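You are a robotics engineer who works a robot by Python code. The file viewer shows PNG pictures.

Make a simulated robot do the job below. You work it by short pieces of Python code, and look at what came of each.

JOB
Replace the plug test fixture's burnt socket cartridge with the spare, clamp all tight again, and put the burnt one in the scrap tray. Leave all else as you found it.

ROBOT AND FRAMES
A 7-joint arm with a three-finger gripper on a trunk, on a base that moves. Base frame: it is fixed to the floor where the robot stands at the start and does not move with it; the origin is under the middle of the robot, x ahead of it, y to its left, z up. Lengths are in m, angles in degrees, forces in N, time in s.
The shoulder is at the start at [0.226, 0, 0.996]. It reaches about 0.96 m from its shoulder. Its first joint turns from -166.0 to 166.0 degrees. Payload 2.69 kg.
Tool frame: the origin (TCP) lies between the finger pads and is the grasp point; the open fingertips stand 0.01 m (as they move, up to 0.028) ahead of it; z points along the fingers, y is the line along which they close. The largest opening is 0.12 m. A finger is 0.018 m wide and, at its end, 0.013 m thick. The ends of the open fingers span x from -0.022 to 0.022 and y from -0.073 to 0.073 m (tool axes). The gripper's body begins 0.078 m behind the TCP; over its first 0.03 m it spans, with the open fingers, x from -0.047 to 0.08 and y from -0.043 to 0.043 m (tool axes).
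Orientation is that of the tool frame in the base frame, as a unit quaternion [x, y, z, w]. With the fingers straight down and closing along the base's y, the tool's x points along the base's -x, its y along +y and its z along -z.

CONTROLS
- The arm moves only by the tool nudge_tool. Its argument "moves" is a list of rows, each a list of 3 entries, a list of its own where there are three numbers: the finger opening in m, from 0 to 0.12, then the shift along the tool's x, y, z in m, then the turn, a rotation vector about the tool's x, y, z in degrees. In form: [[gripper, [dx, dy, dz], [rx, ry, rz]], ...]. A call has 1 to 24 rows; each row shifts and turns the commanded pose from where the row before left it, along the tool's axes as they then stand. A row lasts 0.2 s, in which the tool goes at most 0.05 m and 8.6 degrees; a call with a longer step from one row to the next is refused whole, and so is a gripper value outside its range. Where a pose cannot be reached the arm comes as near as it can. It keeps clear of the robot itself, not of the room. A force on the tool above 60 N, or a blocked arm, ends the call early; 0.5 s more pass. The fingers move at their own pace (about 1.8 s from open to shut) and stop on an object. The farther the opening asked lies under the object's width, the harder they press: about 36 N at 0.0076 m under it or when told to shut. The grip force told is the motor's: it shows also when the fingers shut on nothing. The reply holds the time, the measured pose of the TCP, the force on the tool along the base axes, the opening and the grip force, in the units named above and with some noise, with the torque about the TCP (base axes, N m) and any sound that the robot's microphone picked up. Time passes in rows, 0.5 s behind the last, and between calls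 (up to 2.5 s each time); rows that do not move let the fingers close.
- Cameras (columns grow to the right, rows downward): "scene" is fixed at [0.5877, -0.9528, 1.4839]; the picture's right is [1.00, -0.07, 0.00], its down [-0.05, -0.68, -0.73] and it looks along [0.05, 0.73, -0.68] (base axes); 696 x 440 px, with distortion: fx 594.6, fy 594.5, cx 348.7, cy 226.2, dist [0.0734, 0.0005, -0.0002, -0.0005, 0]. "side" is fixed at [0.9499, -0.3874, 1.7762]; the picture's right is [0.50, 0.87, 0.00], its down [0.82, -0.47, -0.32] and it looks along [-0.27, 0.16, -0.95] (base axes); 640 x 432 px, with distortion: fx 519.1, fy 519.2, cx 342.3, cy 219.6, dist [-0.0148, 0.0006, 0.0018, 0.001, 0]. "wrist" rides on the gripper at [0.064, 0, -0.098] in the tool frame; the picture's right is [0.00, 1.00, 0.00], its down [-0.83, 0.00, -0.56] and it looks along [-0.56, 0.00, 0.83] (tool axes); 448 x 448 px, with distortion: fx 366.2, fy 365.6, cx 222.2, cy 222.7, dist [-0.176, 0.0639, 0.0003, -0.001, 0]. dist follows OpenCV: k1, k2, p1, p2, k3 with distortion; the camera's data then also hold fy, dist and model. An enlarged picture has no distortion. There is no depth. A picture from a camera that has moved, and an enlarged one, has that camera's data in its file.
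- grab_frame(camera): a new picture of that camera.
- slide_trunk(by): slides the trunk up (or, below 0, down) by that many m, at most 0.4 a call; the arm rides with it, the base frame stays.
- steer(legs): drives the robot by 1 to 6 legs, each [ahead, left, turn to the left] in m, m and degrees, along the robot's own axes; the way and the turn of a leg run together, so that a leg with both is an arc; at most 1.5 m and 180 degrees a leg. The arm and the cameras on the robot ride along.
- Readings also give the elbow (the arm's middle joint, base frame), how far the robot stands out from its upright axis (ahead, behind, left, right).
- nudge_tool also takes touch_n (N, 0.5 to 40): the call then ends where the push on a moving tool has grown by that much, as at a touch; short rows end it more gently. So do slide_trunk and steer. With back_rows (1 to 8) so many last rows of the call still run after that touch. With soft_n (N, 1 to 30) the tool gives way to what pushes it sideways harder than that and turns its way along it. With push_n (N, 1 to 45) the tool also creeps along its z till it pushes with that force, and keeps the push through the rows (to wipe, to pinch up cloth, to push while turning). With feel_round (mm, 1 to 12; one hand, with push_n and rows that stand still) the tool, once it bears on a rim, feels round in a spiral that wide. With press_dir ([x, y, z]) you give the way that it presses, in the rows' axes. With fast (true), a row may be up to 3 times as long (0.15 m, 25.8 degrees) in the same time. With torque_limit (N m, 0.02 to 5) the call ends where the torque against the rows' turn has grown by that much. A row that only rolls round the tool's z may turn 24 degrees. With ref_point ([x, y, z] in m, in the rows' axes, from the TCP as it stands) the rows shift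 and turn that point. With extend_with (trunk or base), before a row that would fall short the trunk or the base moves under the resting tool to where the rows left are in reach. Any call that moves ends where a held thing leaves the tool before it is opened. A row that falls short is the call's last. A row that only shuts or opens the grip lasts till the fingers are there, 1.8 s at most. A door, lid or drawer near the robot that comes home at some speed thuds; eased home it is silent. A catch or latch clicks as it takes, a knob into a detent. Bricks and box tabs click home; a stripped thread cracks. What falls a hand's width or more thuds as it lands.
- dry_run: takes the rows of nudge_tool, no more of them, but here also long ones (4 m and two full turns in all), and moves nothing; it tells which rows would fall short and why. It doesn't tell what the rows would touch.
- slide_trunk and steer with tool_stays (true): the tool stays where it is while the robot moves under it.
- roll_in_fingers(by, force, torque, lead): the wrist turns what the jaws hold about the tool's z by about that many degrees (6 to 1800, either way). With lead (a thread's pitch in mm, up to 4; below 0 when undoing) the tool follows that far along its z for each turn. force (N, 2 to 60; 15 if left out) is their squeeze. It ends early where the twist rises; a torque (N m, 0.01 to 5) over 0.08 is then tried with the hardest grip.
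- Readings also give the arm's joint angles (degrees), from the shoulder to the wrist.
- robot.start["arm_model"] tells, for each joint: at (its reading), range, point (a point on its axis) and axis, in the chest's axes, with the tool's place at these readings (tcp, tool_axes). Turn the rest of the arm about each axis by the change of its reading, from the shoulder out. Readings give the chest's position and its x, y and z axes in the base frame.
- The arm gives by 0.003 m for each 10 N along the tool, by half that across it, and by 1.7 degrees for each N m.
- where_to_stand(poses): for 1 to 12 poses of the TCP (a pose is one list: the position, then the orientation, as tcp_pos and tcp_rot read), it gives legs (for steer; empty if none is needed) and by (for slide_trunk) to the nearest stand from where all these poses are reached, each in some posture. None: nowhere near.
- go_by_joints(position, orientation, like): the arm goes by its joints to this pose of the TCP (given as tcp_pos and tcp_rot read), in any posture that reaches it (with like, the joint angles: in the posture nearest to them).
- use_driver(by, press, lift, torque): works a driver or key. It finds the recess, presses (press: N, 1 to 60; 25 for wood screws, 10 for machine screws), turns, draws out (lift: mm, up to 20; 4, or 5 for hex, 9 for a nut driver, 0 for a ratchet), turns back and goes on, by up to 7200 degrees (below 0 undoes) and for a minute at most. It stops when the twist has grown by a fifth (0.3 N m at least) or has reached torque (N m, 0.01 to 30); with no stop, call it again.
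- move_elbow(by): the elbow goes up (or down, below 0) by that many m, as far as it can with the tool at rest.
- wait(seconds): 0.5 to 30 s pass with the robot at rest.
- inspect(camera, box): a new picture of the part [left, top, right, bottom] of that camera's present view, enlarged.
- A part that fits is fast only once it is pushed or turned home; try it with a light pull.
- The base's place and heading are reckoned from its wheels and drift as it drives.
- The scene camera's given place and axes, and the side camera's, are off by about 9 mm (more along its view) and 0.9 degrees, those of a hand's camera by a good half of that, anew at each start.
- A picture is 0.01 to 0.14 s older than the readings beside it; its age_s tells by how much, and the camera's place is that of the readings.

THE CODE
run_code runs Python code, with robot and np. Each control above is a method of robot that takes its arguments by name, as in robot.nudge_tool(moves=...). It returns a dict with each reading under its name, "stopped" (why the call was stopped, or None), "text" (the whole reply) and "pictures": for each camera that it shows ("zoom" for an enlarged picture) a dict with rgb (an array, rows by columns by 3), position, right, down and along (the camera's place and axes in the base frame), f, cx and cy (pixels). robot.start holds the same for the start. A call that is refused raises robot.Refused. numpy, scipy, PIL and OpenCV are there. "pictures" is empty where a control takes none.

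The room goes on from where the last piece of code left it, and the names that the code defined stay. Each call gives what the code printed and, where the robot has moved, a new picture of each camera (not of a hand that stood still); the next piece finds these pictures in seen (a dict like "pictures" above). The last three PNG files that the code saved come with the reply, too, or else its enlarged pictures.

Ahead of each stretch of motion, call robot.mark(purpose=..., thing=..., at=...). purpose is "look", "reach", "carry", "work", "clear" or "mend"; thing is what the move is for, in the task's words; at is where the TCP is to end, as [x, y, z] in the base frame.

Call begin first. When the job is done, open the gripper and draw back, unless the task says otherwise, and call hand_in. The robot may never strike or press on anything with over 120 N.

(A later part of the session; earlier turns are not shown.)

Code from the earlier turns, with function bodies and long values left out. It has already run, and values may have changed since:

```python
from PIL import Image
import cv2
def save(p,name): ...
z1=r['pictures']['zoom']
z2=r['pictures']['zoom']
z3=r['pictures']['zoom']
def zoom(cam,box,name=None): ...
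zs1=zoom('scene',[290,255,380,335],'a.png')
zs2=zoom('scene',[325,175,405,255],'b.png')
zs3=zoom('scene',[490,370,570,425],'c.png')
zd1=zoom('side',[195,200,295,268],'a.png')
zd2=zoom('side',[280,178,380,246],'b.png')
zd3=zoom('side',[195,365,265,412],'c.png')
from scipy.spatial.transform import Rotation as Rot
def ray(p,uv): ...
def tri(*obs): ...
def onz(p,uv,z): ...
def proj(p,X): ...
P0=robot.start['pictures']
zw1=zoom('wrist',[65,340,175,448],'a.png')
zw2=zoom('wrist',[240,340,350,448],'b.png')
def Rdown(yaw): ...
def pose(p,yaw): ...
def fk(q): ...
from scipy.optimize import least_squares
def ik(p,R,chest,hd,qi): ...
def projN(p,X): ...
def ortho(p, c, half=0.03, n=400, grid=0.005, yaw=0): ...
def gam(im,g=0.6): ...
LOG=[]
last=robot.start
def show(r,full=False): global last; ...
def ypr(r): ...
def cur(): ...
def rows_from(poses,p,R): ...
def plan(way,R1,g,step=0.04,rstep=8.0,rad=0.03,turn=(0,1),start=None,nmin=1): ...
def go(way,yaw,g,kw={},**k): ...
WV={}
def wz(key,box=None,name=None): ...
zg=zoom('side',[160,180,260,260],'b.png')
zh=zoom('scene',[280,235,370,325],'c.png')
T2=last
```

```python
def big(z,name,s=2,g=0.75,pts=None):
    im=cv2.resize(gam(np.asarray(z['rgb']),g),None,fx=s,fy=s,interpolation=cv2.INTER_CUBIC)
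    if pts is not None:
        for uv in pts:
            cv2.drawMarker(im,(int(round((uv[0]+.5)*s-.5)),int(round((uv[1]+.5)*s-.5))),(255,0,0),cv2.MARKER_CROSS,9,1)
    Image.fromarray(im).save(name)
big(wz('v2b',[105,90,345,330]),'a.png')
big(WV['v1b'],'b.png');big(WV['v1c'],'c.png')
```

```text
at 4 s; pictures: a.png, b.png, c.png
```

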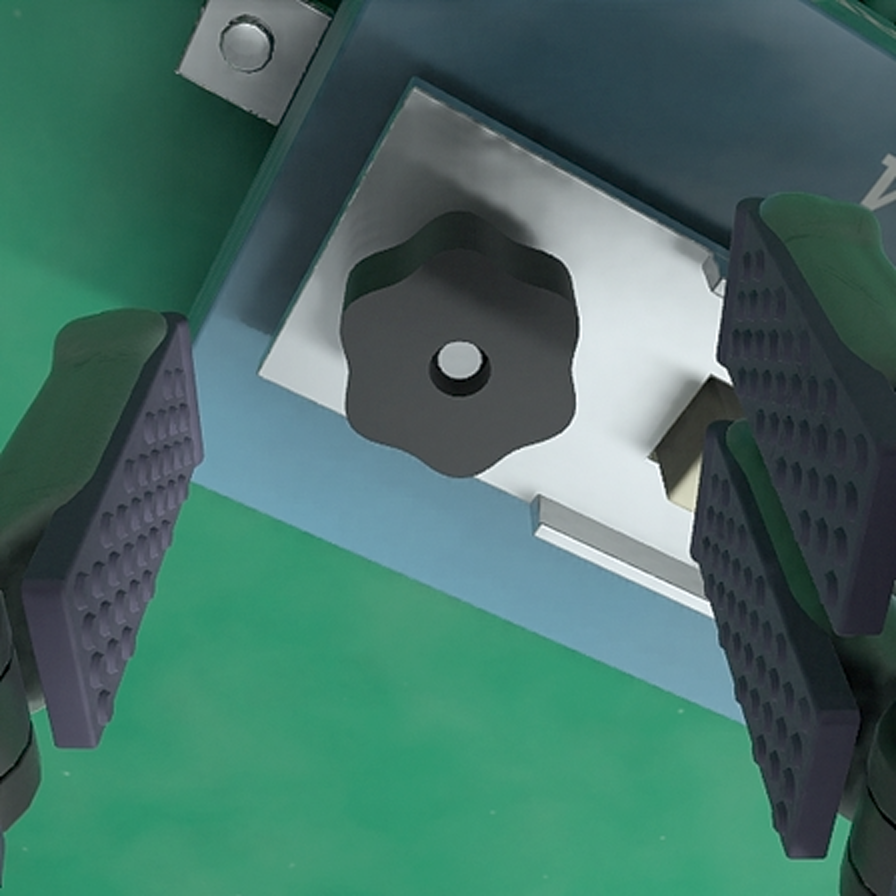

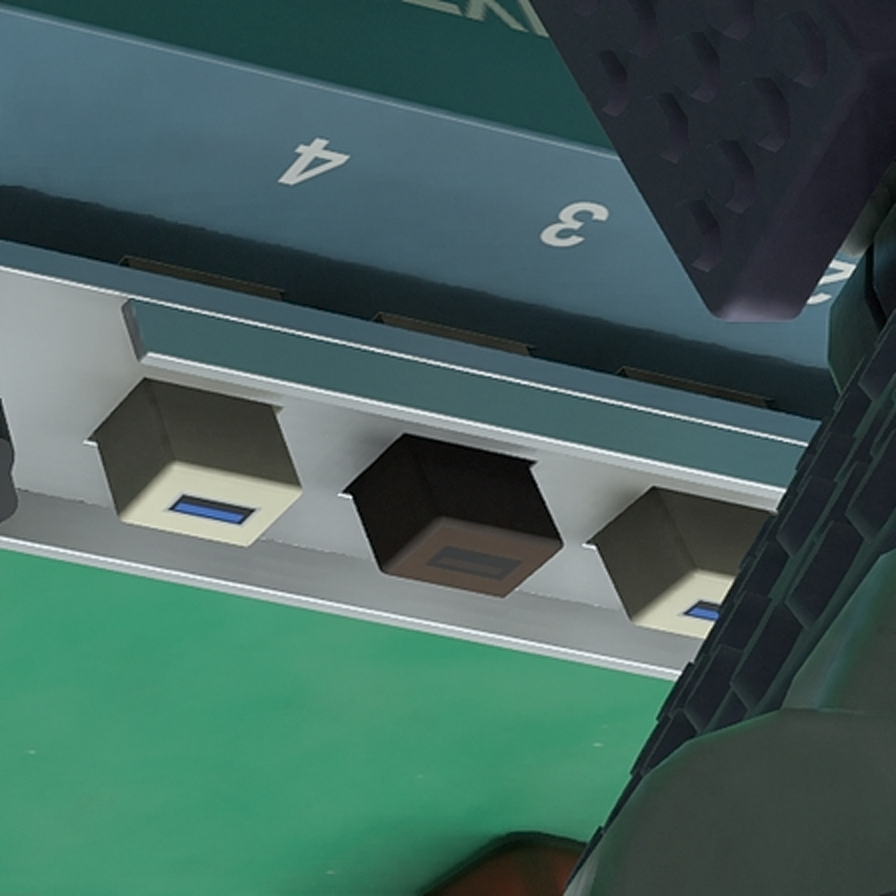

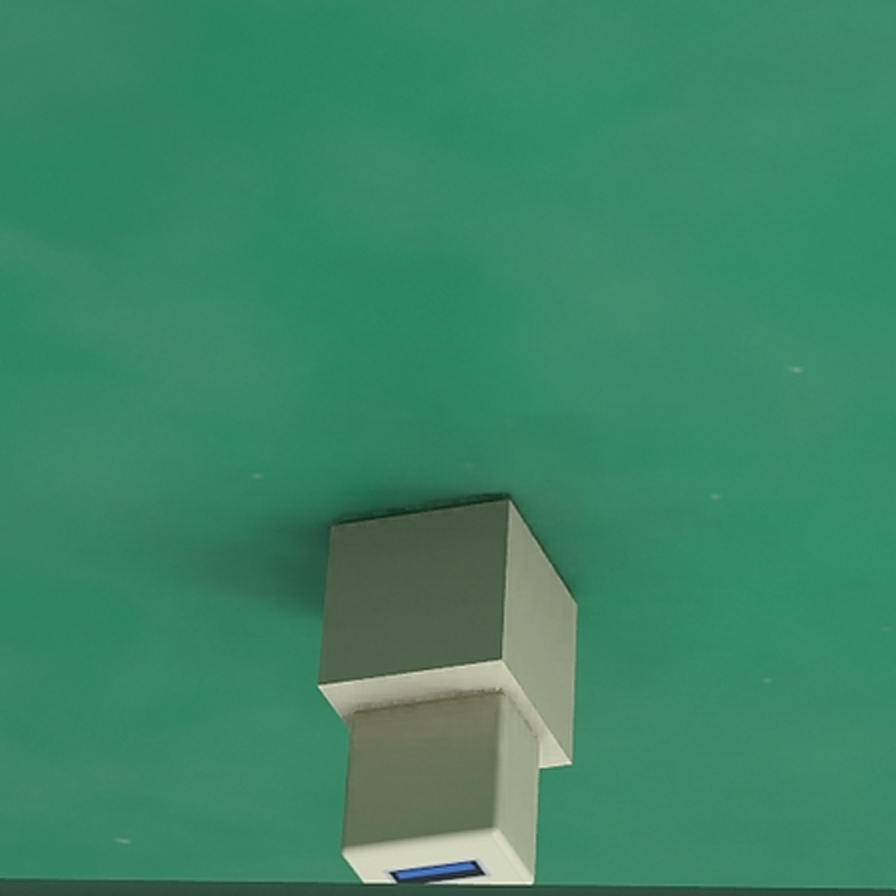

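```python
def h(u,v,s=2): return ((u+.5)/s-.5,(v+.5)/s-.5)
PR=dict(cx=(0.638,.05),cy=(-0.328,.05),yaw=(-17.8,5),zt=(0.783,.03),zb=(0.838,.03),zp=(0.854,.03),zk=(0.875,.03),zn=(0.868,.03),zr=(0.863,.03),
 kv=(0.12,.01),sp=(0.045,.005),pl=(0.142,.01),pw=(0.026,.005),bu0=(-0.06,.02),bu1=(0.06,.02),bv=(0.152,.02),pu=(0,.0007),pv=(0,.0007),rv=(0.091,.01),
 sx=(0.844,.05),sy=(-0.56,.05),syaw=(17,10),fu=(0.015,.003),fv=(0.0135,.003),fh=(0.021,.005),ch=(0.04,.005),
 tip56=(0.025,.01),padl=(0.036,.01),fw=(0.009,.0005),tip120=(0.01,.001),dx=(0,.01),dy=(0,.01),dth=(0,1.0))
for c,(a,b) in dict(scene=(.009,.9),side=(.009,.9),wrist=(.004,.5)).items():
    for i in range(3): PR[f'{c}t{i}']=(0,a);PR[f'{c}r{i}']=(0,b)
def F(m,u,v,z):
    a=np.radians(m['yaw']);return np.array([m['cx']+u*np.cos(a)-v*np.sin(a),m['cy']+u*np.sin(a)+v*np.cos(a),z])
def S(m,u,v,z):
    a=np.radians(m['syaw']);return np.array([m['sx']+u*np.cos(a)-v*np.sin(a),m['sy']+u*np.sin(a)+v*np.cos(a),m['zt']+z])
def camname(p):
    if np.allclose(p['position'],P0['scene']['position'],atol=.03): return 'scene'
    if np.allclose(p['position'],P0['side']['position'],atol=.03): return 'side'
    return 'wrist'
def fix(p,m=None):
    m=m or M;c=camname(p);q=dict(p)
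    b=P0[c] if c!='wrist' else p
    A=np.array([b['right'],b['down'],b['along']]).T
    pos=np.array(b['position'])+A@np.array([m[f'{c}t{i}'] for i in range(3)])
    A=A@Rot.from_rotvec(np.radians([m[f'{c}r{i}'] for i in range(3)])).as_matrix()
    if p.get('pre'):
        Rz=Rot.from_euler('z',m['dth'],degrees=True).as_matrix();pos=Rz@pos+[m['dx'],m['dy'],0];A=Rz@A
    q.update(position=pos,right=A[:,0],down=A[:,1],along=A[:,2]);return q
for z in (zw1,zw2,z3): z['pre']=True
print(zg['position'],zh['position'])
# nominal mount
Rt=Rot.from_quat(T2['tcp_rot']);w=WV['v2b']
print(Rt.inv().apply(w['position']-np.array(T2['tcp_pos'])),Rt.inv().apply([w['right'],w['down'],w['along']]))
for k in ('v2','v2a','v2b'): print(WV[k]['position'],WV[k]['along'],WV[k]['right'])
for k in ('v1a','v1b','v1c'): print(WV[k]['position'],WV[k]['along'],WV[k]['right'])
print(T2['tcp_pos'],T2['tcp_rot'])
r=robot.grab_frame(camera='wrist');print(r.keys(),r['text'])
r=robot.dry_run(moves=[[0.056,[0,0,0],[0,0,0]]]);print(r.keys())
```

```text
[ 0.9499 -0.3874  1.7762] [ 0.5877 -0.9528  1.4839]
[ 0.0636 -0.0005 -0.0992] [[ 0.0058  1.     -0.0003]
 [-0.8326  0.0047 -0.554 ]
 [-0.5539  0.0035  0.8325]]
[ 0.5328 -0.4571  1.0497] [ 0.5462  0.1113 -0.8302] [-0.1969  0.9804  0.0019]
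[ 0.5328 -0.4571  1.0497] [ 0.5462  0.1113 -0.8302] [-0.1969  0.9804  0.0019]
[ 0.5328 -0.4571  1.0497] [ 0.5462  0.1113 -0.8302] [-0.1969  0.9804  0.0019]
[ 0.3091 -0.5211  1.0686] [ 0.5555  0.0051 -0.8315] [-0.0061  1.      0.002 ]
[ 0.3091 -0.5211  1.0686] [ 0.5555  0.0051 -0.8315] [-0.0061  1.      0.002 ]
[ 0.3091 -0.5211  1.0686] [ 0.5555  0.0051 -0.8315] [-0.0061  1.      0.002 ]
[0.5955, -0.4442, 0.9508] [-0.096, 0.995, 0.001, 0.002]
dict_keys(['stopped', 'text', 'taken', 'pictures']) taken
dict_keys(['stopped', 'text', 'every row is in reach', 'pictures'])
at 4 s; pictures: scene, wrist, side
```

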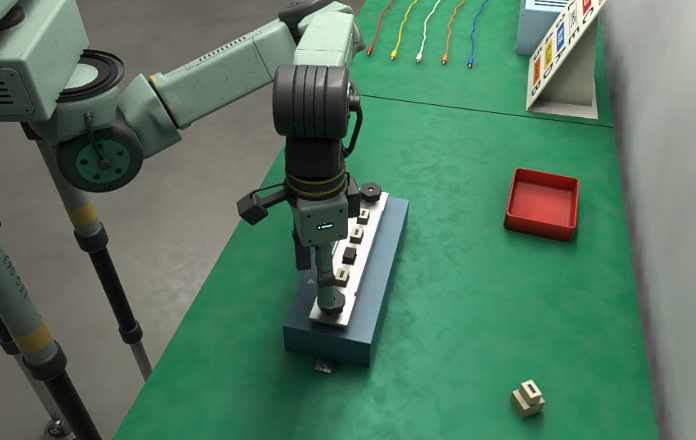

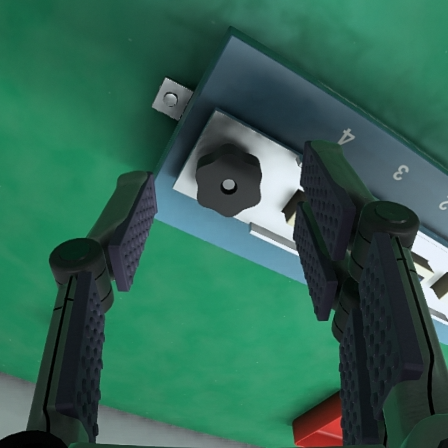

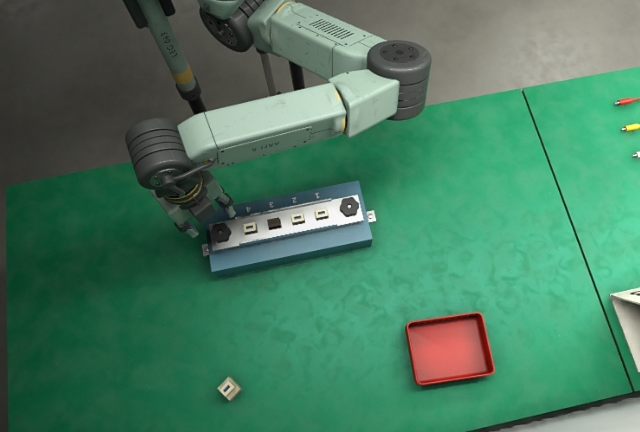

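```python
MP=np.array([0.0644,-0.0004,-0.0985])
al=np.array([-0.5552,0.003,0.8317]);al/=np.linalg.norm(al);ri=np.array([0.004,1,-0.001]);ri-=al*(ri@al);ri/=np.linalg.norm(ri);MA=np.array([ri,np.cross(al,ri),al]).T
def intool(p):
    q=dict(p);q.update(position=MP,right=MA[:,0],down=MA[:,1],along=MA[:,2],pre=False);return q
def tcp_from_cam(p):
    A=np.array([p['right'],p['down'],p['along']]).T;R=Rot.from_matrix(A@MA.T);return np.array(p['position'])-R.apply(MP),R
PTS=dict(
 kA=lambda m:F(m,0,-m['kv'],m['zk']),kB=lambda m:F(m,0,m['kv'],m['zk']),
 s4=lambda m:F(m,0,-1.5*m['sp'],m['zn']),s3=lambda m:F(m,0,-.5*m['sp'],m['zn']),s2=lambda m:F(m,0,.5*m['sp'],m['zn']),s1=lambda m:F(m,0,1.5*m['sp'],m['zn']),
 st=lambda m:S(m,0,0,m['ch']))
for e,sv in (('A',-1),('B',1)):
    for n,su in (('n',-1),('f',1)):
        PTS['p'+e+n]=lambda m,su=su,sv=sv:F(m,m['pu']+su*m['pw'],m['pv']+sv*m['pl'],m['zp'])
        PTS['b'+e+n]=lambda m,su=su,sv=sv:F(m,m['bu0'] if su<0 else m['bu1'],sv*m['bv'],m['zb'])
        PTS['t'+e+n]=lambda m,su=su,sv=sv:F(m,m['bu0'] if su<0 else m['bu1'],sv*m['bv'],m['zt'])
        PTS['f'+e+n]=lambda m,su=su,sv=sv:S(m,su*m['fu'],sv*m['fv'],m['fh'])
        PTS['g'+e+n]=lambda m,su=su,sv=sv:S(m,su*m['fu'],sv*m['fv'],0)
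OBS=[]
def add(p,d,view=None,s=1,sig=1.0):
    if view and view+'0' not in PR:
        for i in range(3): PR[f'{view}{i}']=(0,0.0006);PR[f'{view}r{i}']=(0,0.08)
    for k,uv in d.items(): OBS.append((p,k,h(*uv,s),view,sig*(2.5 if k[0] in 'bt' else 1)))
add(zs1,dict(kA=(331,240),s4=(385.5,105),pAn=(203,345),pAf=(415,387),bAn=(59,388)))
add(zs2,dict(kB=(379.5,77),s2=(302,313),s1=(339,209),pBn=(309,72),pBf=(478,99),bBn=(208,74),bBf=(592,137)))
add(zd1,dict(kA=(160,204),s4=(348,174),pAn=(89,155),pAf=(111,323),bAn=(53,70)))
add(zd2,dict(kB=(445,179),s2=(113,253),s1=(265,222),pBn=(497,107),pBf=(535,270),bBn=(502,16),bBf=(592,388)))
add(zs3,dict(st=(362,150),fBn=(210,177),fAn=(302,315),fAf=(466,254),gAf=(436,326),gAn=(275,386),gBn=(185,249)),sig=1.3)
add(zd3,dict(st=(289,218),fBn=(306,111),fAn=(205,215),fAf=(313,328),fBf=(413,222),gBf=(431,223)),sig=1.3)
add(z1,dict(bAf=(390,359),tAf=(387,406),tAn=(217,371)),sig=.6)
add(z2,dict(bAf=(69,360),tAf=(94,379),tBf=(581,277)),sig=.6)
add(zw1,dict(kA=(138,320),s4=(328,326),pAn=(91,187),bAn=(84,60),bAf=(53,279)),'w0')
add(zw2,dict(s1=(90,402),pBn=(339,352),bBn=(407,254),tBn=(362,96)),'w0')
add(WV['v1a'],dict(kA=(225,376),s4=(369,385),pAn=(184,254),pAf=(118,345),bAn=(195,135),bAf=(49,352),tAn=(166,12)),'w1')
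add(WV['v1b'],dict(s4=(211,510),s3=(472,563)),'w1',2)
add(WV['v1c'],dict(st=(437,871),fAn=(318,686),fBn=(502,659),fBf=(571,764),gAn=(332,525),gBn=(510,499),gBf=(577,604)),'w1',2)
add(WV['v2a'],dict(bAn=(224,36)),'w2')
add(WV['v2b'],dict(kA=(460,369),pAn=(415,89),pAf=(258,374)),'w2',2)
# fingers
def fin(x,s,op,tip,back=0): return lambda m:np.array([x[0]+x[1]*m['fw'],s*op/2,m[tip]-back*m['padl']])
fl={'L+':((0,1),-1),'L-':((0,-1),-1),'N+':((.013,1),1),'N-':((.013,-1),1),'R+':((-.013,1),1),'R-':((-.013,-1),1)}
for k,(x,s) in fl.items():
    PTS['F56'+k]=fin(x,s,0.056,'tip56');PTS['K56'+k]=fin(x,s,0.056,'tip56',1)
    PTS['F120'+k]=fin(x,s,0.12,'tip120')
    pt,Rt=tcp_from_cam(WV['v2b']);pt=(pt+T2['tcp_pos'])/2
    PTS['W56'+k]=lambda m,k=k,pt=pt,Rt=Rt:pt+Rt.apply(PTS['F56'+k](m))
add(intool(WV['v2b']),{'F56L+':(188,316),'F56L-':(204,462),'F56N+':(737,200),'F56N-':(718,365),'F56R+':(707,423),'F56R-':(691,559),'K56L+':(63,590),'K56L-':(98,747),'K56N-':(838,635),'K56R+':(822,722),'K56R-':(788,857)},None,2,2.0)
add(zh,{'W56N+':(212,177),'W56N-':(280,168)},sig=2.5)
add(zg,{'W56L-':(260,291),'W56R-':(431,209)},sig=3)
M={k:v[0] for k,v in PR.items()}
def vfix(p,view,m):
    q=fix(p,m)
    if view:
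        q['position']=q['position']+[m[f'{view}{i}'] for i in range(3)]
        Rv=Rot.from_rotvec(np.radians([m[f'{view}r{i}'] for i in range(3)])).as_matrix()
        for k in ('right','down','along'): q[k]=Rv@q[k]
    return q
def solve(verbose=True):
    global M,SD
    K=list(PR);mu=np.array([PR[k][0] for k in K],float);sd=np.array([PR[k][1] for k in K],float)
    def f(x):
        m=dict(zip(K,mu+x*sd));C={};o=[]
        for p,k,uv,view,sig in OBS:
            if id(p) not in C: C[id(p)]=vfix(p,view,m)
            o.append((projN(C[id(p)],PTS[k](m))-uv)/sig)
        return np.r_[np.concatenate(o),x,[e(m) for e in EXTRA]]
    s=least_squares(f,np.array([(M.get(k,PR[k][0])-PR[k][0])/PR[k][1] for k in K]),loss='soft_l1',f_scale=2)
    M=dict(zip(K,mu+s.x*sd));SD=dict(zip(K,np.sqrt(np.diag(np.linalg.inv(s.jac.T@s.jac)))*sd))
    res=s.fun[:2*len(OBS)].reshape(-1,2);print('rms',res.std())
    for o,e in zip(OBS,res):
        if abs(e).max()>2: print('  big',camname(o[0]),o[1],o[3],e)
    if verbose: print(', '.join(f'{k}={M[k]:.4f}±{SD[k]:.4f}' for k in K if not (k[0]=='w' and k[1].isdigit())))
EXTRA=[]
solve()
for k in ('kA','kB','s3','st'): print(k,PTS[k](M))
```

```text
rms 0.9053339745331586
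  big side tAf None [-2.0927  0.0371]
  big wrist F56N- None [ 0.5818 -2.5392]
  big wrist K56L+ None [ 4.6178 -0.2726]
  big wrist K56L- None [3.9403 2.3317]
  big wrist K56N- None [-3.4263  0.4642]
  big wrist K56R+ None [-3.8804 -0.4944]
  big wrist K56R- None [-3.2051  2.2814]
cx=0.6480±0.0006, cy=-0.3282±0.0007, yaw=-18.0381±0.1754, zt=0.8024±0.0037, zb=0.8560±0.0036, zp=0.8711±0.0036, zk=0.8912±0.0035, zn=0.8846±0.0036, zr=0.8630±0.0300, kv=0.1170±0.0004, sp=0.0437±0.0002, pl=0.1385±0.0005, pw=0.0254±0.0001, bu0=-0.0591±0.0003, bu1=0.0591±0.0004, bv=0.1482±0.0005, pu=-0.0000±0.0001, pv=-0.0000±0.0001, rv=0.0910±0.0100, sx=0.8493±0.0012, sy=-0.5544±0.0010, syaw=16.9161±0.2561, fu=0.0149±0.0001, fv=0.0129±0.0001, fh=0.0208±0.0002, ch=0.0388±0.0003, tip56=0.0241±0.0035, padl=0.0458±0.0005, fw=0.0087±0.0002, tip120=0.0100±0.0010, dx=0.0024±0.0021, dy=-0.0020±0.0031, dth=-0.0179±0.2579, scenet0=0.0045±0.0024, scener0=0.6267±0.0817, scenet1=-0.0034±0.0027, scener1=0.3087±0.1804, scenet2=0.0078±0.0032, scener2=-0.3134±0.1395, sidet0=-0.0007±0.0039, sider0=-0.2220±0.2356, sidet1=0.0013±0.0040, sider1=0.1777±0.2303, sidet2=0.0074±0.0042, sider2=0.0282±0.1692, wristt0=-0.0005±0.0004, wristr0=-0.2842±0.1236, wristt1=-0.0037±0.0020, wristr1=-0.5087±0.1376, wristt2=-0.0027±0.0029, wristr2=-0.0213±0.1434
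kA [ 0.6118 -0.4395  0.8912]
kB [ 0.6842 -0.217   0.8912]
s3 [ 0.6412 -0.349   0.8846]
st [ 0.8493 -0.5544  0.8412]
at 4 s; pictures: none, as the robot has not moved
```

```python
PR['gapk']=(0.0,0.003);PR['gapt']=(0.0,0.0005);PR['fs']=(0.013,0.0004)
for k,(x,s) in fl.items():
    PTS['F56'+k]=lambda m,x=x,s=s:np.array([np.sign(x[0])*m['fs']+x[1]*m['fw'],s*(0.028+m['gapt']),m['tip56']])
    PTS['K56'+k]=lambda m,x=x,s=s:np.array([np.sign(x[0])*m['fs']+x[1]*m['fw'],s*(0.028+m['gapk']),m['tip56']-m['padl']])
PR['tip56']=(0.025,0.002)
solve()
for k in ('kA','kB','s3','st'): print(k,PTS[k](M))
q=fix(intool(WV['v2b']))
big(WV['v2b'],'a.png',pts=[projN(q,PTS[a+k](M)) for a in ('F56','K56') for k in fl])
```

```text
rms 0.521361675075136
  big side tAf None [-2.11   0.065]
cx=0.6485±0.0006, cy=-0.3275±0.0007, yaw=-18.1104±0.1719, zt=0.8009±0.0021, zb=0.8548±0.0020, zp=0.8701±0.0019, zk=0.8904±0.0019, zn=0.8837±0.0019, zr=0.8630±0.0300, kv=0.1180±0.0005, sp=0.0440±0.0002, pl=0.1396±0.0005, pw=0.0257±0.0001, bu0=-0.0597±0.0004, bu1=0.0596±0.0004, bv=0.1495±0.0006, pu=-0.0000±0.0001, pv=-0.0001±0.0001, rv=0.0910±0.0100, sx=0.8513±0.0012, sy=-0.5558±0.0010, syaw=16.8680±0.2532, fu=0.0150±0.0001, fv=0.0130±0.0001, fh=0.0210±0.0002, ch=0.0391±0.0003, tip56=0.0257±0.0018, padl=0.0461±0.0006, fw=0.0089±0.0002, tip120=0.0100±0.0010, dx=0.0023±0.0021, dy=0.0011±0.0031, dth=-0.1759±0.2539, scenet0=0.0038±0.0024, scener0=0.6438±0.0811, scenet1=-0.0031±0.0018, scener1=0.3829±0.1785, scenet2=0.0018±0.0030, scener2=-0.2862±0.1375, sidet0=0.0012±0.0039, sider0=-0.1987±0.2354, sidet1=0.0021±0.0040, sider1=0.1697±0.2293, sidet2=0.0004±0.0037, sider2=0.1014±0.1661, wristt0=-0.0003±0.0003, wristr0=-0.2966±0.1222, wristt1=-0.0046±0.0011, wristr1=-0.6064±0.1329, wristt2=-0.0049±0.0018, wristr2=-0.0326±0.1381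, gapk=0.0022±0.0003, gapt=0.0003±0.0003, fs=0.0131±0.0002
kA [ 0.6119 -0.4396  0.8904]
kB [ 0.6852 -0.2153  0.8904]
s3 [ 0.6417 -0.3484  0.8837]
st [ 0.8513 -0.5558  0.84  ]
at 4 s; pictures: a.png
```

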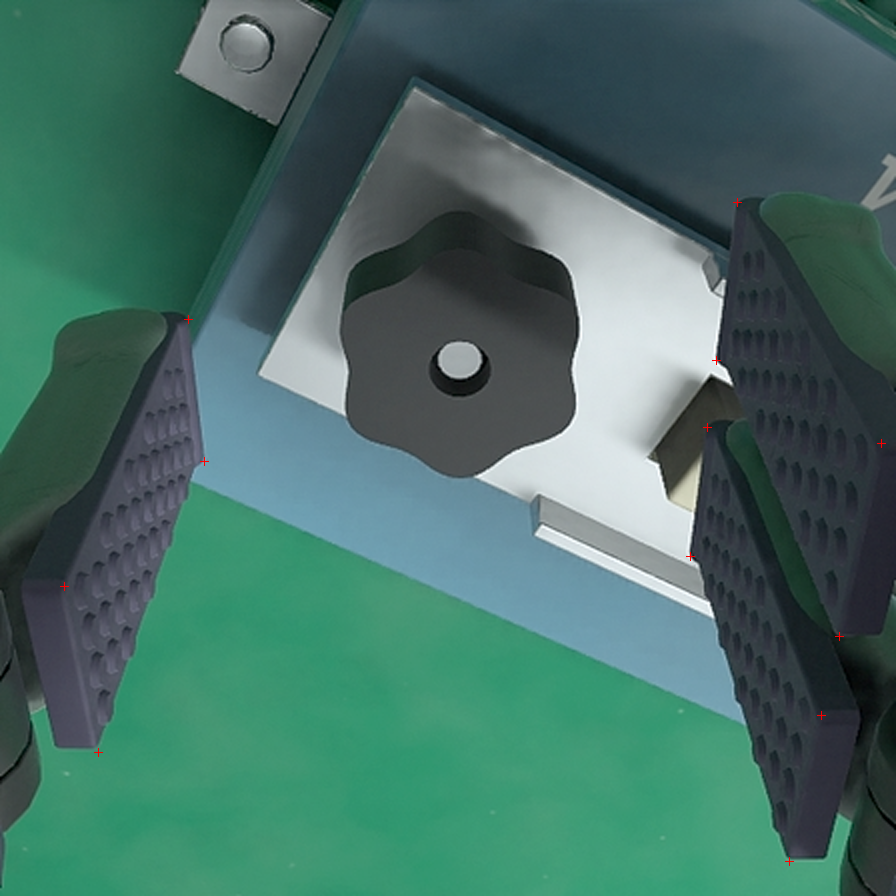

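```python
EST=[np.array([0.5958,-0.4440,0.9508]),Rot.from_quat(T2['tcp_rot'])]
pt,Rt=tcp_from_cam(WV['v2b']);print(pt,(Rt*Rot.from_quat([0,1,0,0]).inv()).as_euler('zyx',degrees=True))
EST[1]=Rot.from_euler('zyx',[11.05,-0.1,0.07],degrees=True)*Rot.from_quat([0,1,0,0])
def cur(): return EST[0].copy(),EST[1]
def eul(R): return (R*Rot.from_quat([0,1,0,0]).inv()).as_euler('zyx',degrees=True).round(2)
def meas(r):
    w=r['pictures'].get('wrist') or robot.grab_frame(camera='wrist')['pictures']['wrist']
    pt,Rt=tcp_from_cam(w);return (pt+np.array(r['tcp_pos']))/2,Rot.from_quat([Rt.as_quat(),Rot.from_quat(r['tcp_rot']).as_quat()]).mean()
def sync(r,k=1.0):
    p,R=meas(r);print('   meas',p,eul(R),'meas-est mm',((p-EST[0])*1000).round(1))
    EST[0]=EST[0]+k*(p-EST[0]);EST[1]=EST[1]*Rot.from_rotvec(k*(EST[1].inv()*R).as_rotvec())
def run(rows,k=0.35,**kw):
    for i in range(0,len(rows),24):
        r=robot.nudge_tool(moves=rows[i:i+24],**kw)
        for g,d,rv in rows[i:i+24]:
            EST[0]=EST[0]+EST[1].apply(d);EST[1]=EST[1]*Rot.from_rotvec(np.radians(rv))
        if r['stopped']: break
    show(r);sync(r,1.0 if (r['stopped'] or 'soft_n' in kw or 'push_n' in kw) else k);return r
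def go(way,yaw,g,kw={},k=0.35,extra=[],**o):
    rows=plan(way,Rdown(yaw) if np.isscalar(yaw) else yaw,g,**o)+extra;print(len(rows),'rows');return run(rows,k,**kw)
robot.mark(purpose='reach',thing='clamp knob by socket 4',at=[0.612,-0.4396,0.909])
go([[0.6119,-0.4396,0.925]],71,0.048)
big(wz('v3a',[40,0,448,408]),'a.png')
big(wz('v3b',[105,110,345,350]),'b.png')
zi=zoom('scene',[280,245,380,335],'c.png');T3=last;E3=cur()
```

```text
[ 0.5962 -0.4441  0.9514] [11.1297 -0.1408  0.0823]
10 rows
clock: 6.9 | tcp_pos: [0.6119, -0.4385, 0.9245] | tcp_rot: [-0.581, 0.814, 0.001, -0.001] | wrist_force: [1.2, 0.0, -0.4] | ft_torque: [-0.03, -0.02, -0.03] | opening: 0.0478 | gripper_force: 0.1 | joint angles: [-29.5, 108.8, 74.3, 118.7, 65.8, 94.0, 16.5] | joints allow a turn about the tool's z of: [160.0, -190.0] | chest position: [0.1874, -0.219, 0.9951]
   yaw/tilt [71.04  0.16  0.03]
   meas [ 0.612  -0.4385  0.9248] [71.04  0.13  0.04] meas-est mm [ 0.1  1.1 -0.2]
at 7 s; pictures: scene, wrist, side, a.png, b.png, c.png
```

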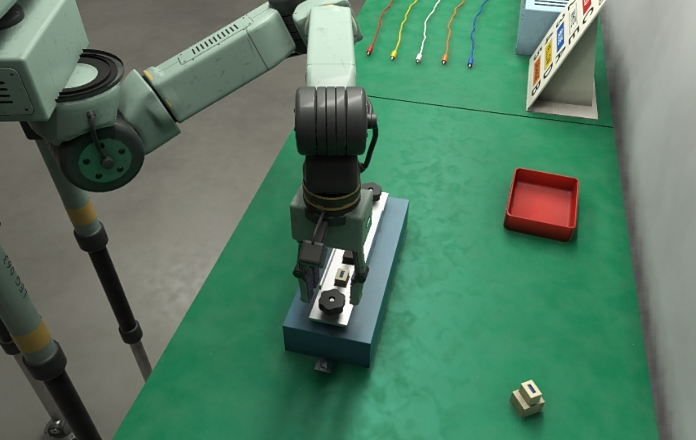

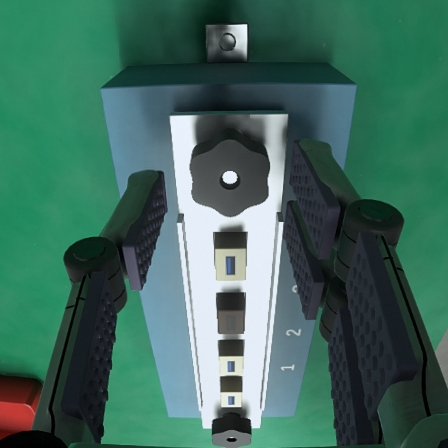

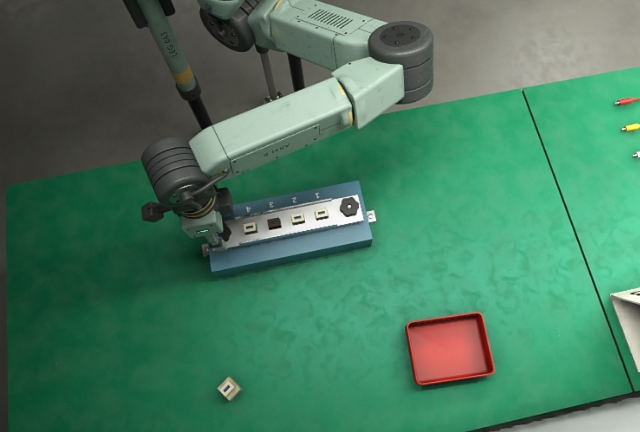

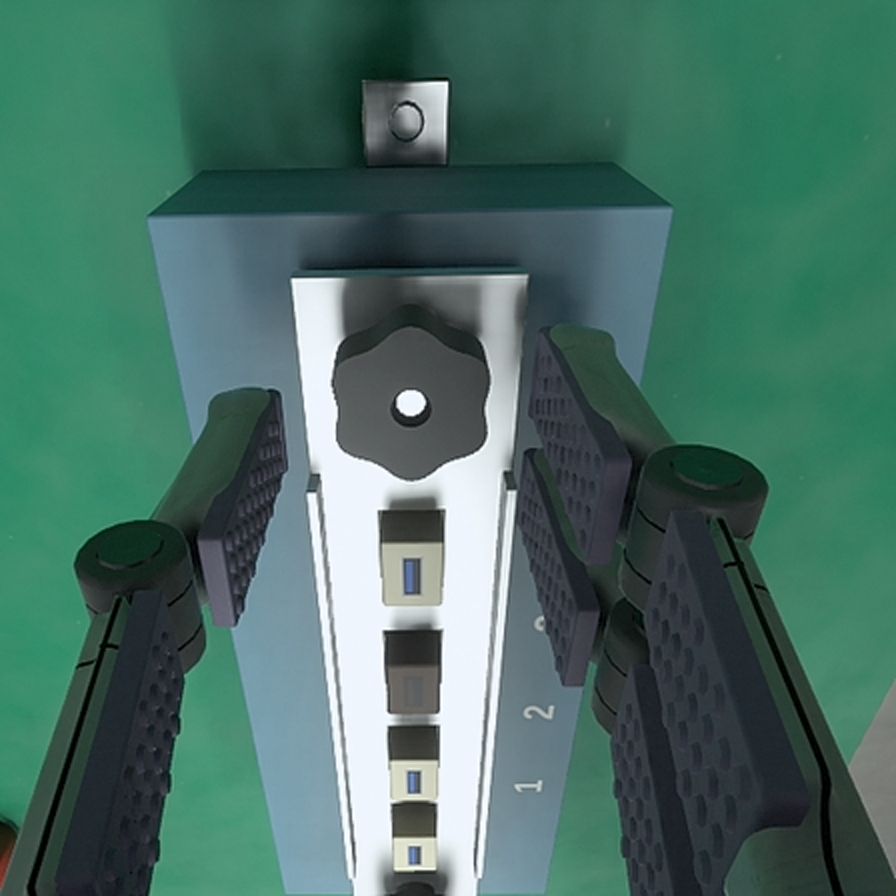

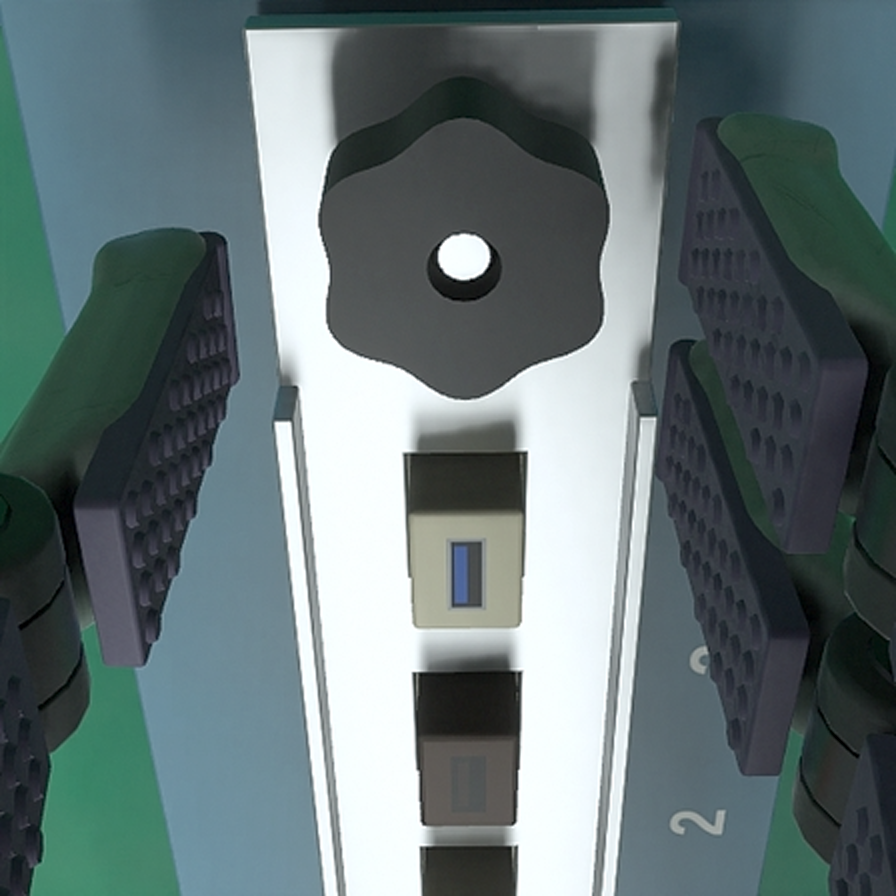

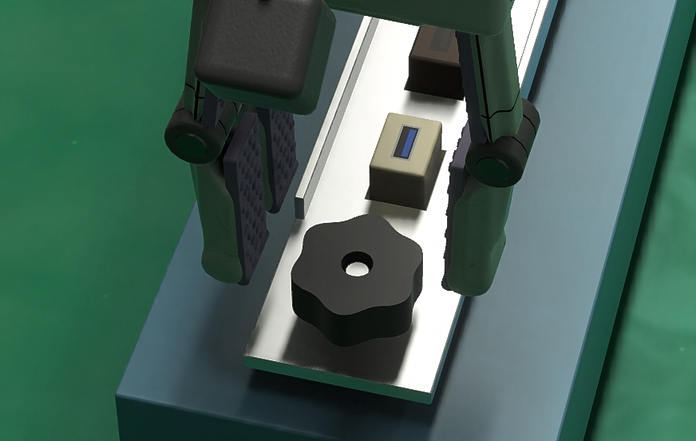

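```python
PR['ru']=(0.0245,0.002);PR['zr']=(0.879,0.01);PR['zs']=(0.886,0.01);PR['tip48']=(0.0265,0.002)
for e,sv in (('A',-1),('B',1)):
    PTS['d'+e]=lambda m,sv=sv:F(m,0,sv*m['kv'],m['zs'])
    for n,su in (('n',-1),('f',1)):
        PTS['r'+e+n]=lambda m,su=su,sv=sv:F(m,su*m['ru'],sv*m['rv'],m['zr'])
add(WV['v3a'],dict(bAf=(149,216),bAn=(673,207),tAf=(201,171),tAn=(615,163),s2=(414,782),s1=(414.5,855)),'w3',2,0.7)
add(WV['v3b'],dict(kA=(464.5,266.5),pAf=(246,29),pAn=(679,22),s4=(466.5,574),s3=(469,784),rAf=(283,421),rAn=(647,417),dA=(464.5,255)),'w3',2)
add(zs1,dict(rAn=(265,167),rAf=(458,205)));add(zd1,dict(rAn=(256,114),rAf=(280,276),dA=(162,206)));add(zs2,dict(rBn=(274,154),rBf=(441,182)));add(zd2,dict(rBn=(330,132),rBf=(364,291),dB=(444,181)))
pt3,Rt3=meas(T3)
for k,(x,s) in fl.items():
    PTS['F48'+k]=lambda m,x=x,s=s:np.array([np.sign(x[0])*m['fs']+x[1]*m['fw'],s*(0.024+m['gapt']),m['tip48']])
    PTS['W48'+k]=lambda m,k=k:pt3+Rt3.apply(PTS['F48'+k](m))
add(intool(WV['v3b']),{'F48L+':(226,234),'F48L-':(240,383),'F48N+':(699,119),'F48N-':(680,282),'F48R+':(671,341),'F48R-':(658,477)},None,2,2.0)
add(zi,{'W48N+':(249,285),'W48L+':(442,289),'W48R+':(279,213)},sig=2.5)
for k,v in dict(kv=0.118,sp=0.044,pl=0.14,bv=0.15).items(): PR[k]=(v,0.0003)
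solve()
for k in ('kA','kB','s3','st'): print(k,PTS[k](M))
print([round(M[f'w{j}{i}']*1000,2) for j in (1,2,3) for i in range(3)])
q=vfix(WV['v3b'],'w3',M);qt=fix(intool(WV['v3b']))
A=np.array([q['right'],q['down'],q['along']]);At=np.array([qt['right'],qt['down'],qt['along']])
print('knob in tool',qt['position']+At.T@A@(PTS['kA'](M)-q['position']))
```

```text
rms 0.5259684658287009
  big side tAf None [-2.2701  0.0724]
  big wrist K56R+ None [-0.0537 -2.0897]
cx=0.6478±0.0004, cy=-0.3271±0.0005, yaw=-18.0527±0.1543, zt=0.8010±0.0015, zb=0.8550±0.0014, zp=0.8703±0.0014, zk=0.8906±0.0014, zn=0.8839±0.0014, zr=0.8795±0.0014, kv=0.1182±0.0002, sp=0.0441±0.0001, pl=0.1398±0.0002, pw=0.0257±0.0001, bu0=-0.0597±0.0003, bu1=0.0597±0.0003, bv=0.1498±0.0002, pu=0.0000±0.0001, pv=-0.0000±0.0001, rv=0.0898±0.0002, sx=0.8512±0.0006, sy=-0.5555±0.0009, syaw=16.9474±0.2446, fu=0.0150±0.0001, fv=0.0130±0.0001, fh=0.0210±0.0002, ch=0.0391±0.0002, tip56=0.0257±0.0013, padl=0.0461±0.0005, fw=0.0091±0.0001, tip120=0.0100±0.0010, dx=0.0011±0.0016, dy=0.0012±0.0029, dth=-0.1572±0.2338, scenet0=0.0036±0.0022, scener0=0.6568±0.0723, scenet1=-0.0033±0.0014, scener1=0.3497±0.1595, scenet2=0.0008±0.0016, scener2=-0.3437±0.1234, sidet0=0.0024±0.0037, sider0=-0.1276±0.2144, sidet1=0.0025±0.0036, sider1=0.1018±0.2221, sidet2=-0.0007±0.0019, sider2=0.0431±0.1498, wristt0=-0.0003±0.0003, wristr0=-0.3101±0.0994, wristt1=-0.0047±0.0008, wristr1=-0.6051±0.1241, wristt2=-0.0055±0.0013, wristr2=-0.0577±0.1264, gapk=0.0023±0.0002, gapt=0.0004±0.0002, fs=0.0132±0.0001, ru=0.0245±0.0001, zs=0.8877±0.0015, tip48=0.0266±0.0013
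kA [ 0.6112 -0.4395  0.8906]
kB [ 0.6844 -0.2148  0.8906]
s3 [ 0.641  -0.3481  0.8839]
st [ 0.8512 -0.5555  0.8401]
[np.float64(-0.09), np.float64(-0.19), np.float64(-0.17), np.float64(-0.48), np.float64(0.37), np.float64(-0.12), np.float64(0.62), np.float64(-0.03), np.float64(0.11)]
knob in tool [0.0014 0.0013 0.0345]
at 7 s; pictures: none, as the robot has not moved
```

```python
def still(g,n=1): return [[g,[0,0,0],[0,0,0]] for _ in range(n)]
def totool(p,view,X):
    q=vfix(p,view,M);qt=fix(intool(p))
    A=np.array([q['right'],q['down'],q['along']]);At=np.array([qt['right'],qt['down'],qt['along']])
    return qt['position']+At.T@A@(X-q['position'])
tg=EST[0]+EST[1].apply([0.0014,0.0013,0.0162]);print(tg)
robot.mark(purpose='reach',thing='clamp knob by socket 4',at=list(map(float,tg)))
go([tg],71,0.044,step=0.012,extra=still(0.028,4))
big(wz('v4',[105,70,345,310]),'a.png')
zi2=zoom('scene',[280,255,380,345],'b.png')
```

```text
[ 0.6102 -0.4401  0.9087]
8 rows
clock: 9.2 | tcp_pos: [0.6116, -0.4409, 0.9095] | tcp_rot: [-0.582, 0.813, 0.0, 0.0] | wrist_force: [2.8, -0.7, -0.1] | mean force: [2.77, -0.37, 0.28] | ft_torque: [0.0, 0.02, -0.02] | opening: 0.0338 | gripper_force: 21.8 | joint angles: [-29.5, 108.0, 75.9, 120.1, 67.5, 92.6, 15.6] | joints allow a turn about the tool's z of: [160.0, -190.0] | chest position: [0.1875, -0.219, 0.995]
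   yaw/tilt [71.2  0.  -0. ]
   meas [ 0.6111 -0.4403  0.9099] [71.18 -0.1   0.  ] meas-est mm [ 0.9 -0.1  1.2]
at 9 s; pictures: scene, wrist, side, a.png, b.png
```

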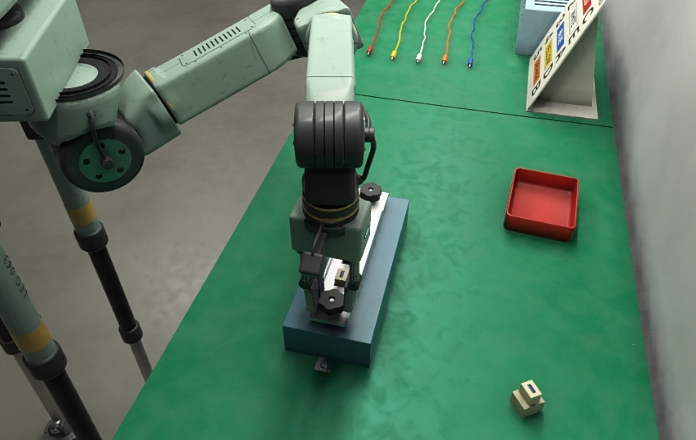

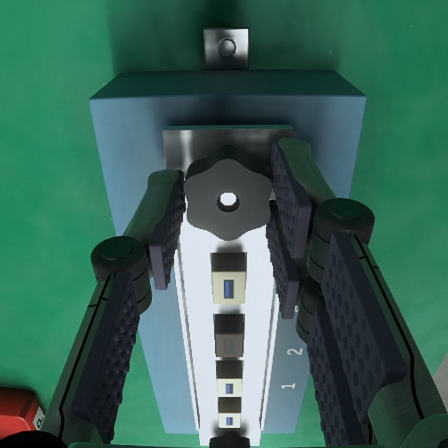

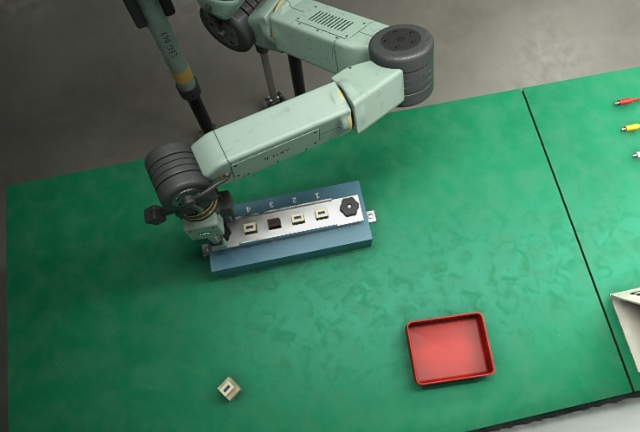

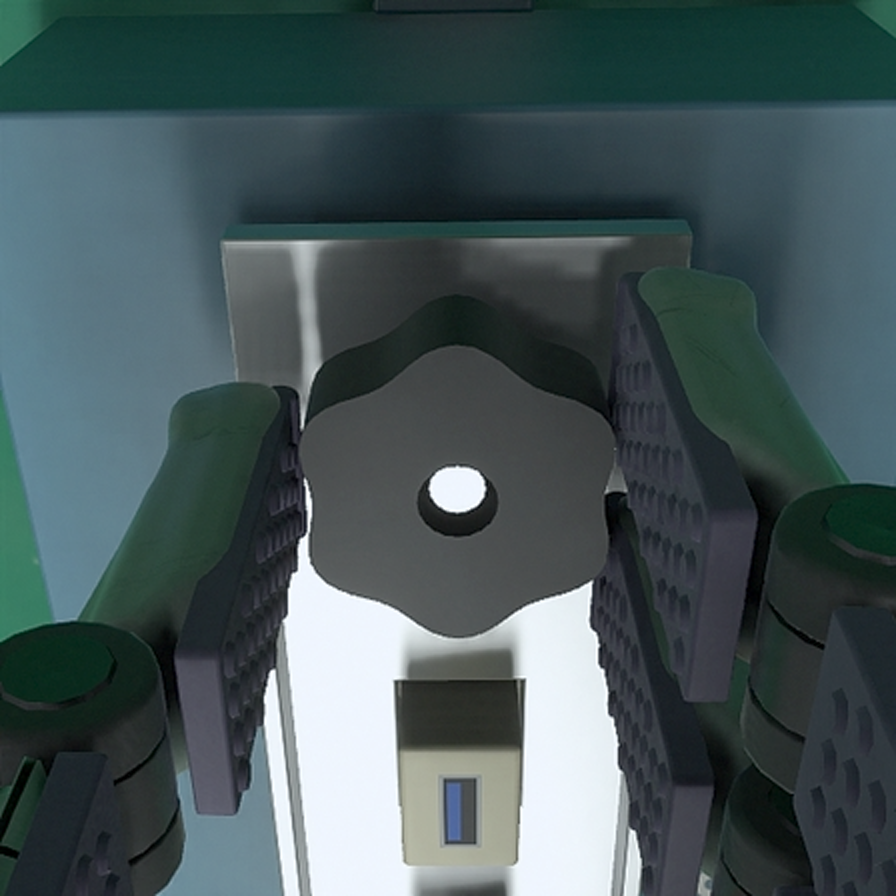

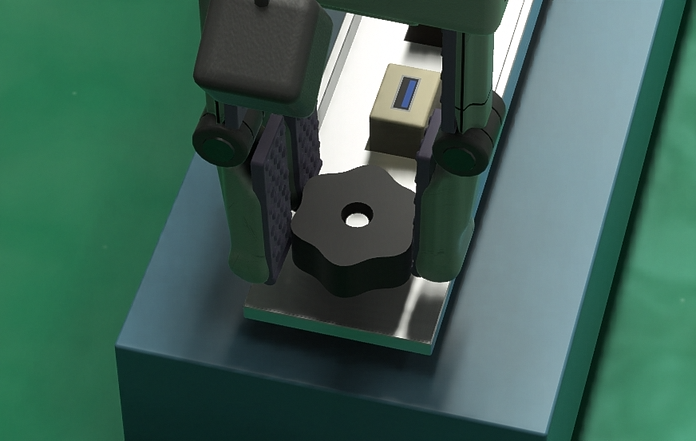

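```python
add(WV['v4'],dict(kA=(457.5,502),pAf=(222,241),pAn=(692,236),s4=(459.5,811)),'w4',2)
T4=last;E4=cur()
robot.mark(purpose='work',thing='clamp knob by socket 4',at=[0.611,-0.440,0.912])
r=robot.roll_in_fingers(by=-720,force=25,torque=1.5,lead=-1.25)
show(r,True);sync(r,1.0)
big(wz('v5',[105,70,345,310]),'a.png')
zi3=zoom('scene',[280,255,380,345],'b.png')
```

```text
clock: 39.2
tcp_pos: [0.612, -0.4393, 0.9117]
tcp_rot: [-0.587, 0.809, -0.002, 0.0]
wrist_force: [-0.4, 0.0, 0.0]
mean force: [-0.19, 0.34, -2.15]
ft_torque: [0.03, 0.03, 0.0]
opening: 0.0508
gripper_force: 0.0
joint angles: [-27.4, 100.7, 71.6, 120.0, 71.4, 99.8, 12.2]
elbow: [0.614, -0.0869, 1.0743]
trunk travel left (down, up): [-0.572, 0.041]
robot x, y, heading: [0.0617, -0.2181, -0.1]
stands out: [0.631, 0.306, 0.306, 0.309]
chest position: [0.1873, -0.219, 0.9952]
chest axes: [[1.0, 0.0023, 0.0], [-0.0023, 1.0, 0.0], [0.0, 0.0, 1.0]]
fingers rolled: -720.0
strokes: 6
   yaw/tilt [71.93 -0.13 -0.19]
   meas [ 0.6121 -0.4389  0.9122] [71.98 -0.15 -0.2 ] meas-est mm [1.5 1.2 3.1]
at 39 s; pictures: scene, wrist, side, a.png, b.png
```

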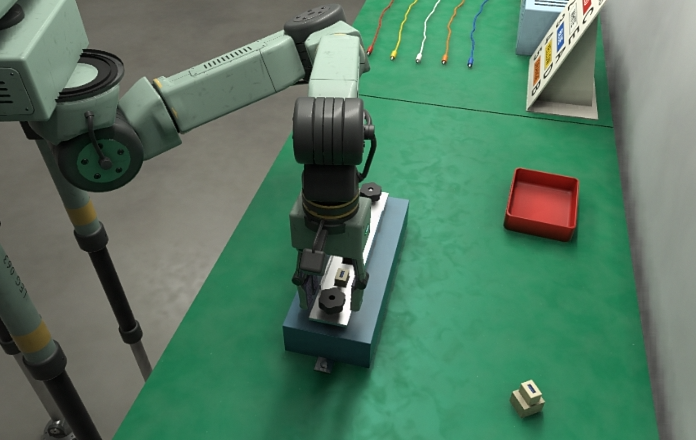

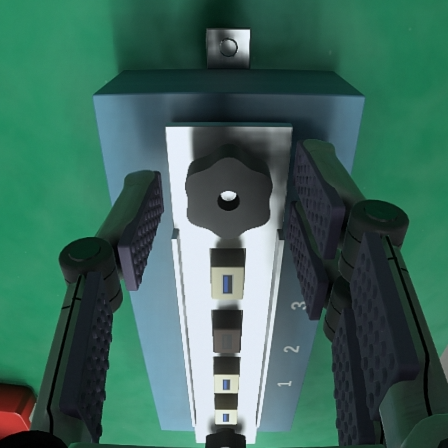

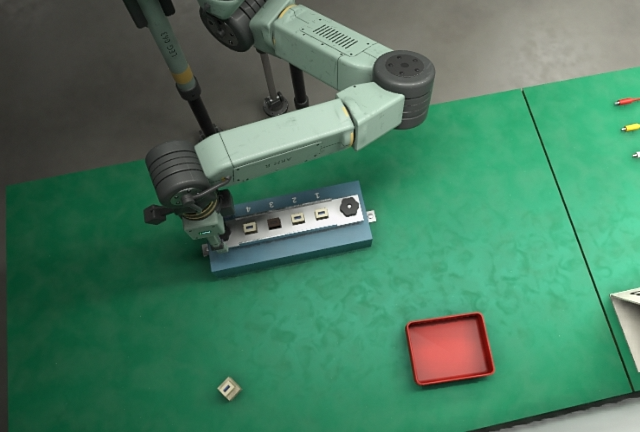

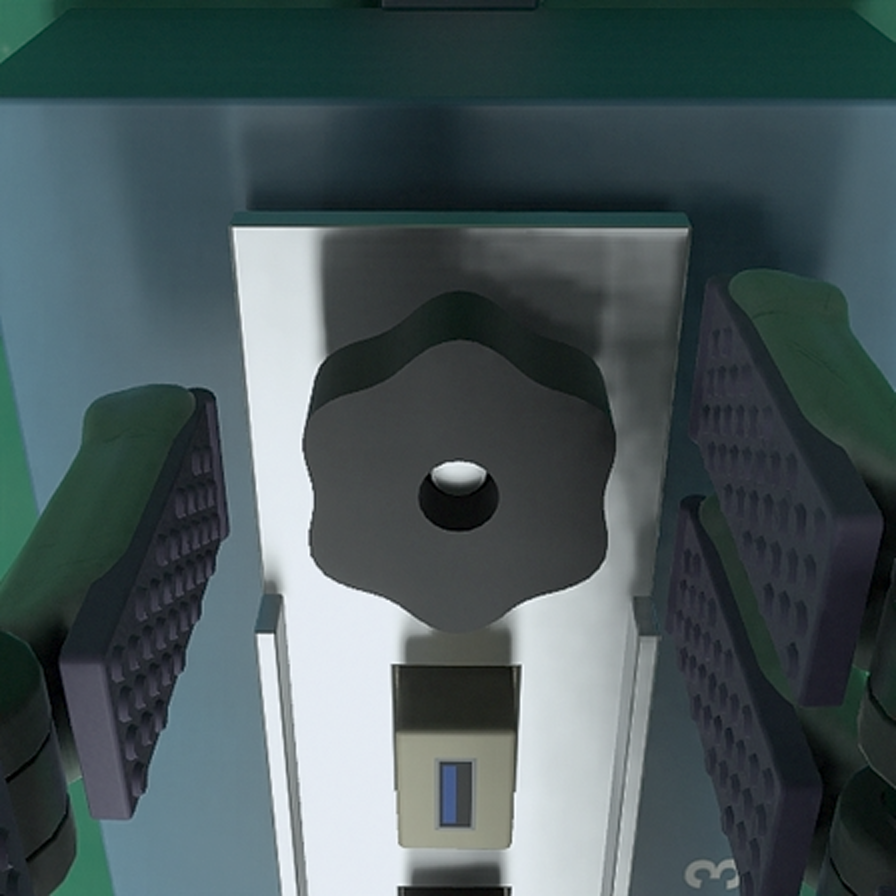

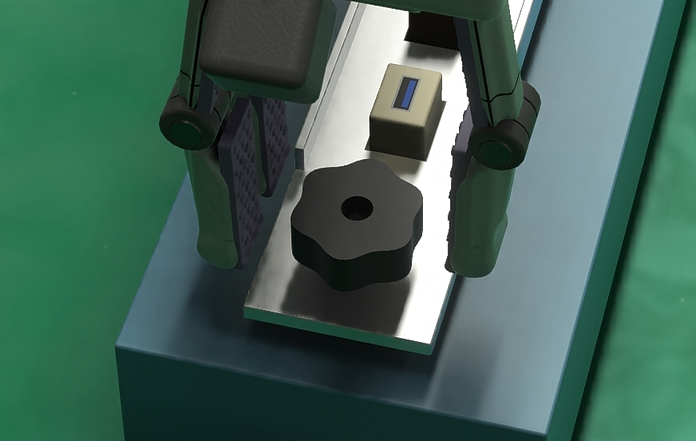

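```python
add(WV['v5'],dict(pAf=(230,227),pAn=(691,228),s4=(455,794)),'w5',2)
robot.mark(purpose='work',thing='clamp knob by socket 4',at=[0.611,-0.440,0.918])
r=robot.roll_in_fingers(by=-1800,force=20,torque=1.0,lead=-1.25)
show(r);sync(r,0.7)
big(wz('v6',[105,70,345,310]),'a.png')
zi4=zoom('scene',[280,255,380,345],'b.png')
```

```text
clock: 71.2 | tcp_pos: [0.6115, -0.4392, 0.9204] | tcp_rot: [0.854, 0.521, 0.0, -0.002] | wrist_force: [-0.2, 0.6, -0.2] | ft_torque: [0.02, -0.02, -0.03] | opening: 0.0341 | gripper_force: 36.0 | joint angles: [-31.9, 119.1, 79.9, 119.0, 59.7, 84.4, -150.8] | chest position: [0.1877, -0.2168, 0.9948] | fingers rolled: -890.0 | strokes: 6 | stopped: it has come off its thread and is still held
   yaw/tilt [-117.23    0.12    0.2 ]
   meas [ 0.6104 -0.4394  0.9204] [-117.22    0.21    0.18] meas-est mm [-1.7 -0.4  8.2]
at 71 s; pictures: scene, wrist, side, a.png, b.png
```

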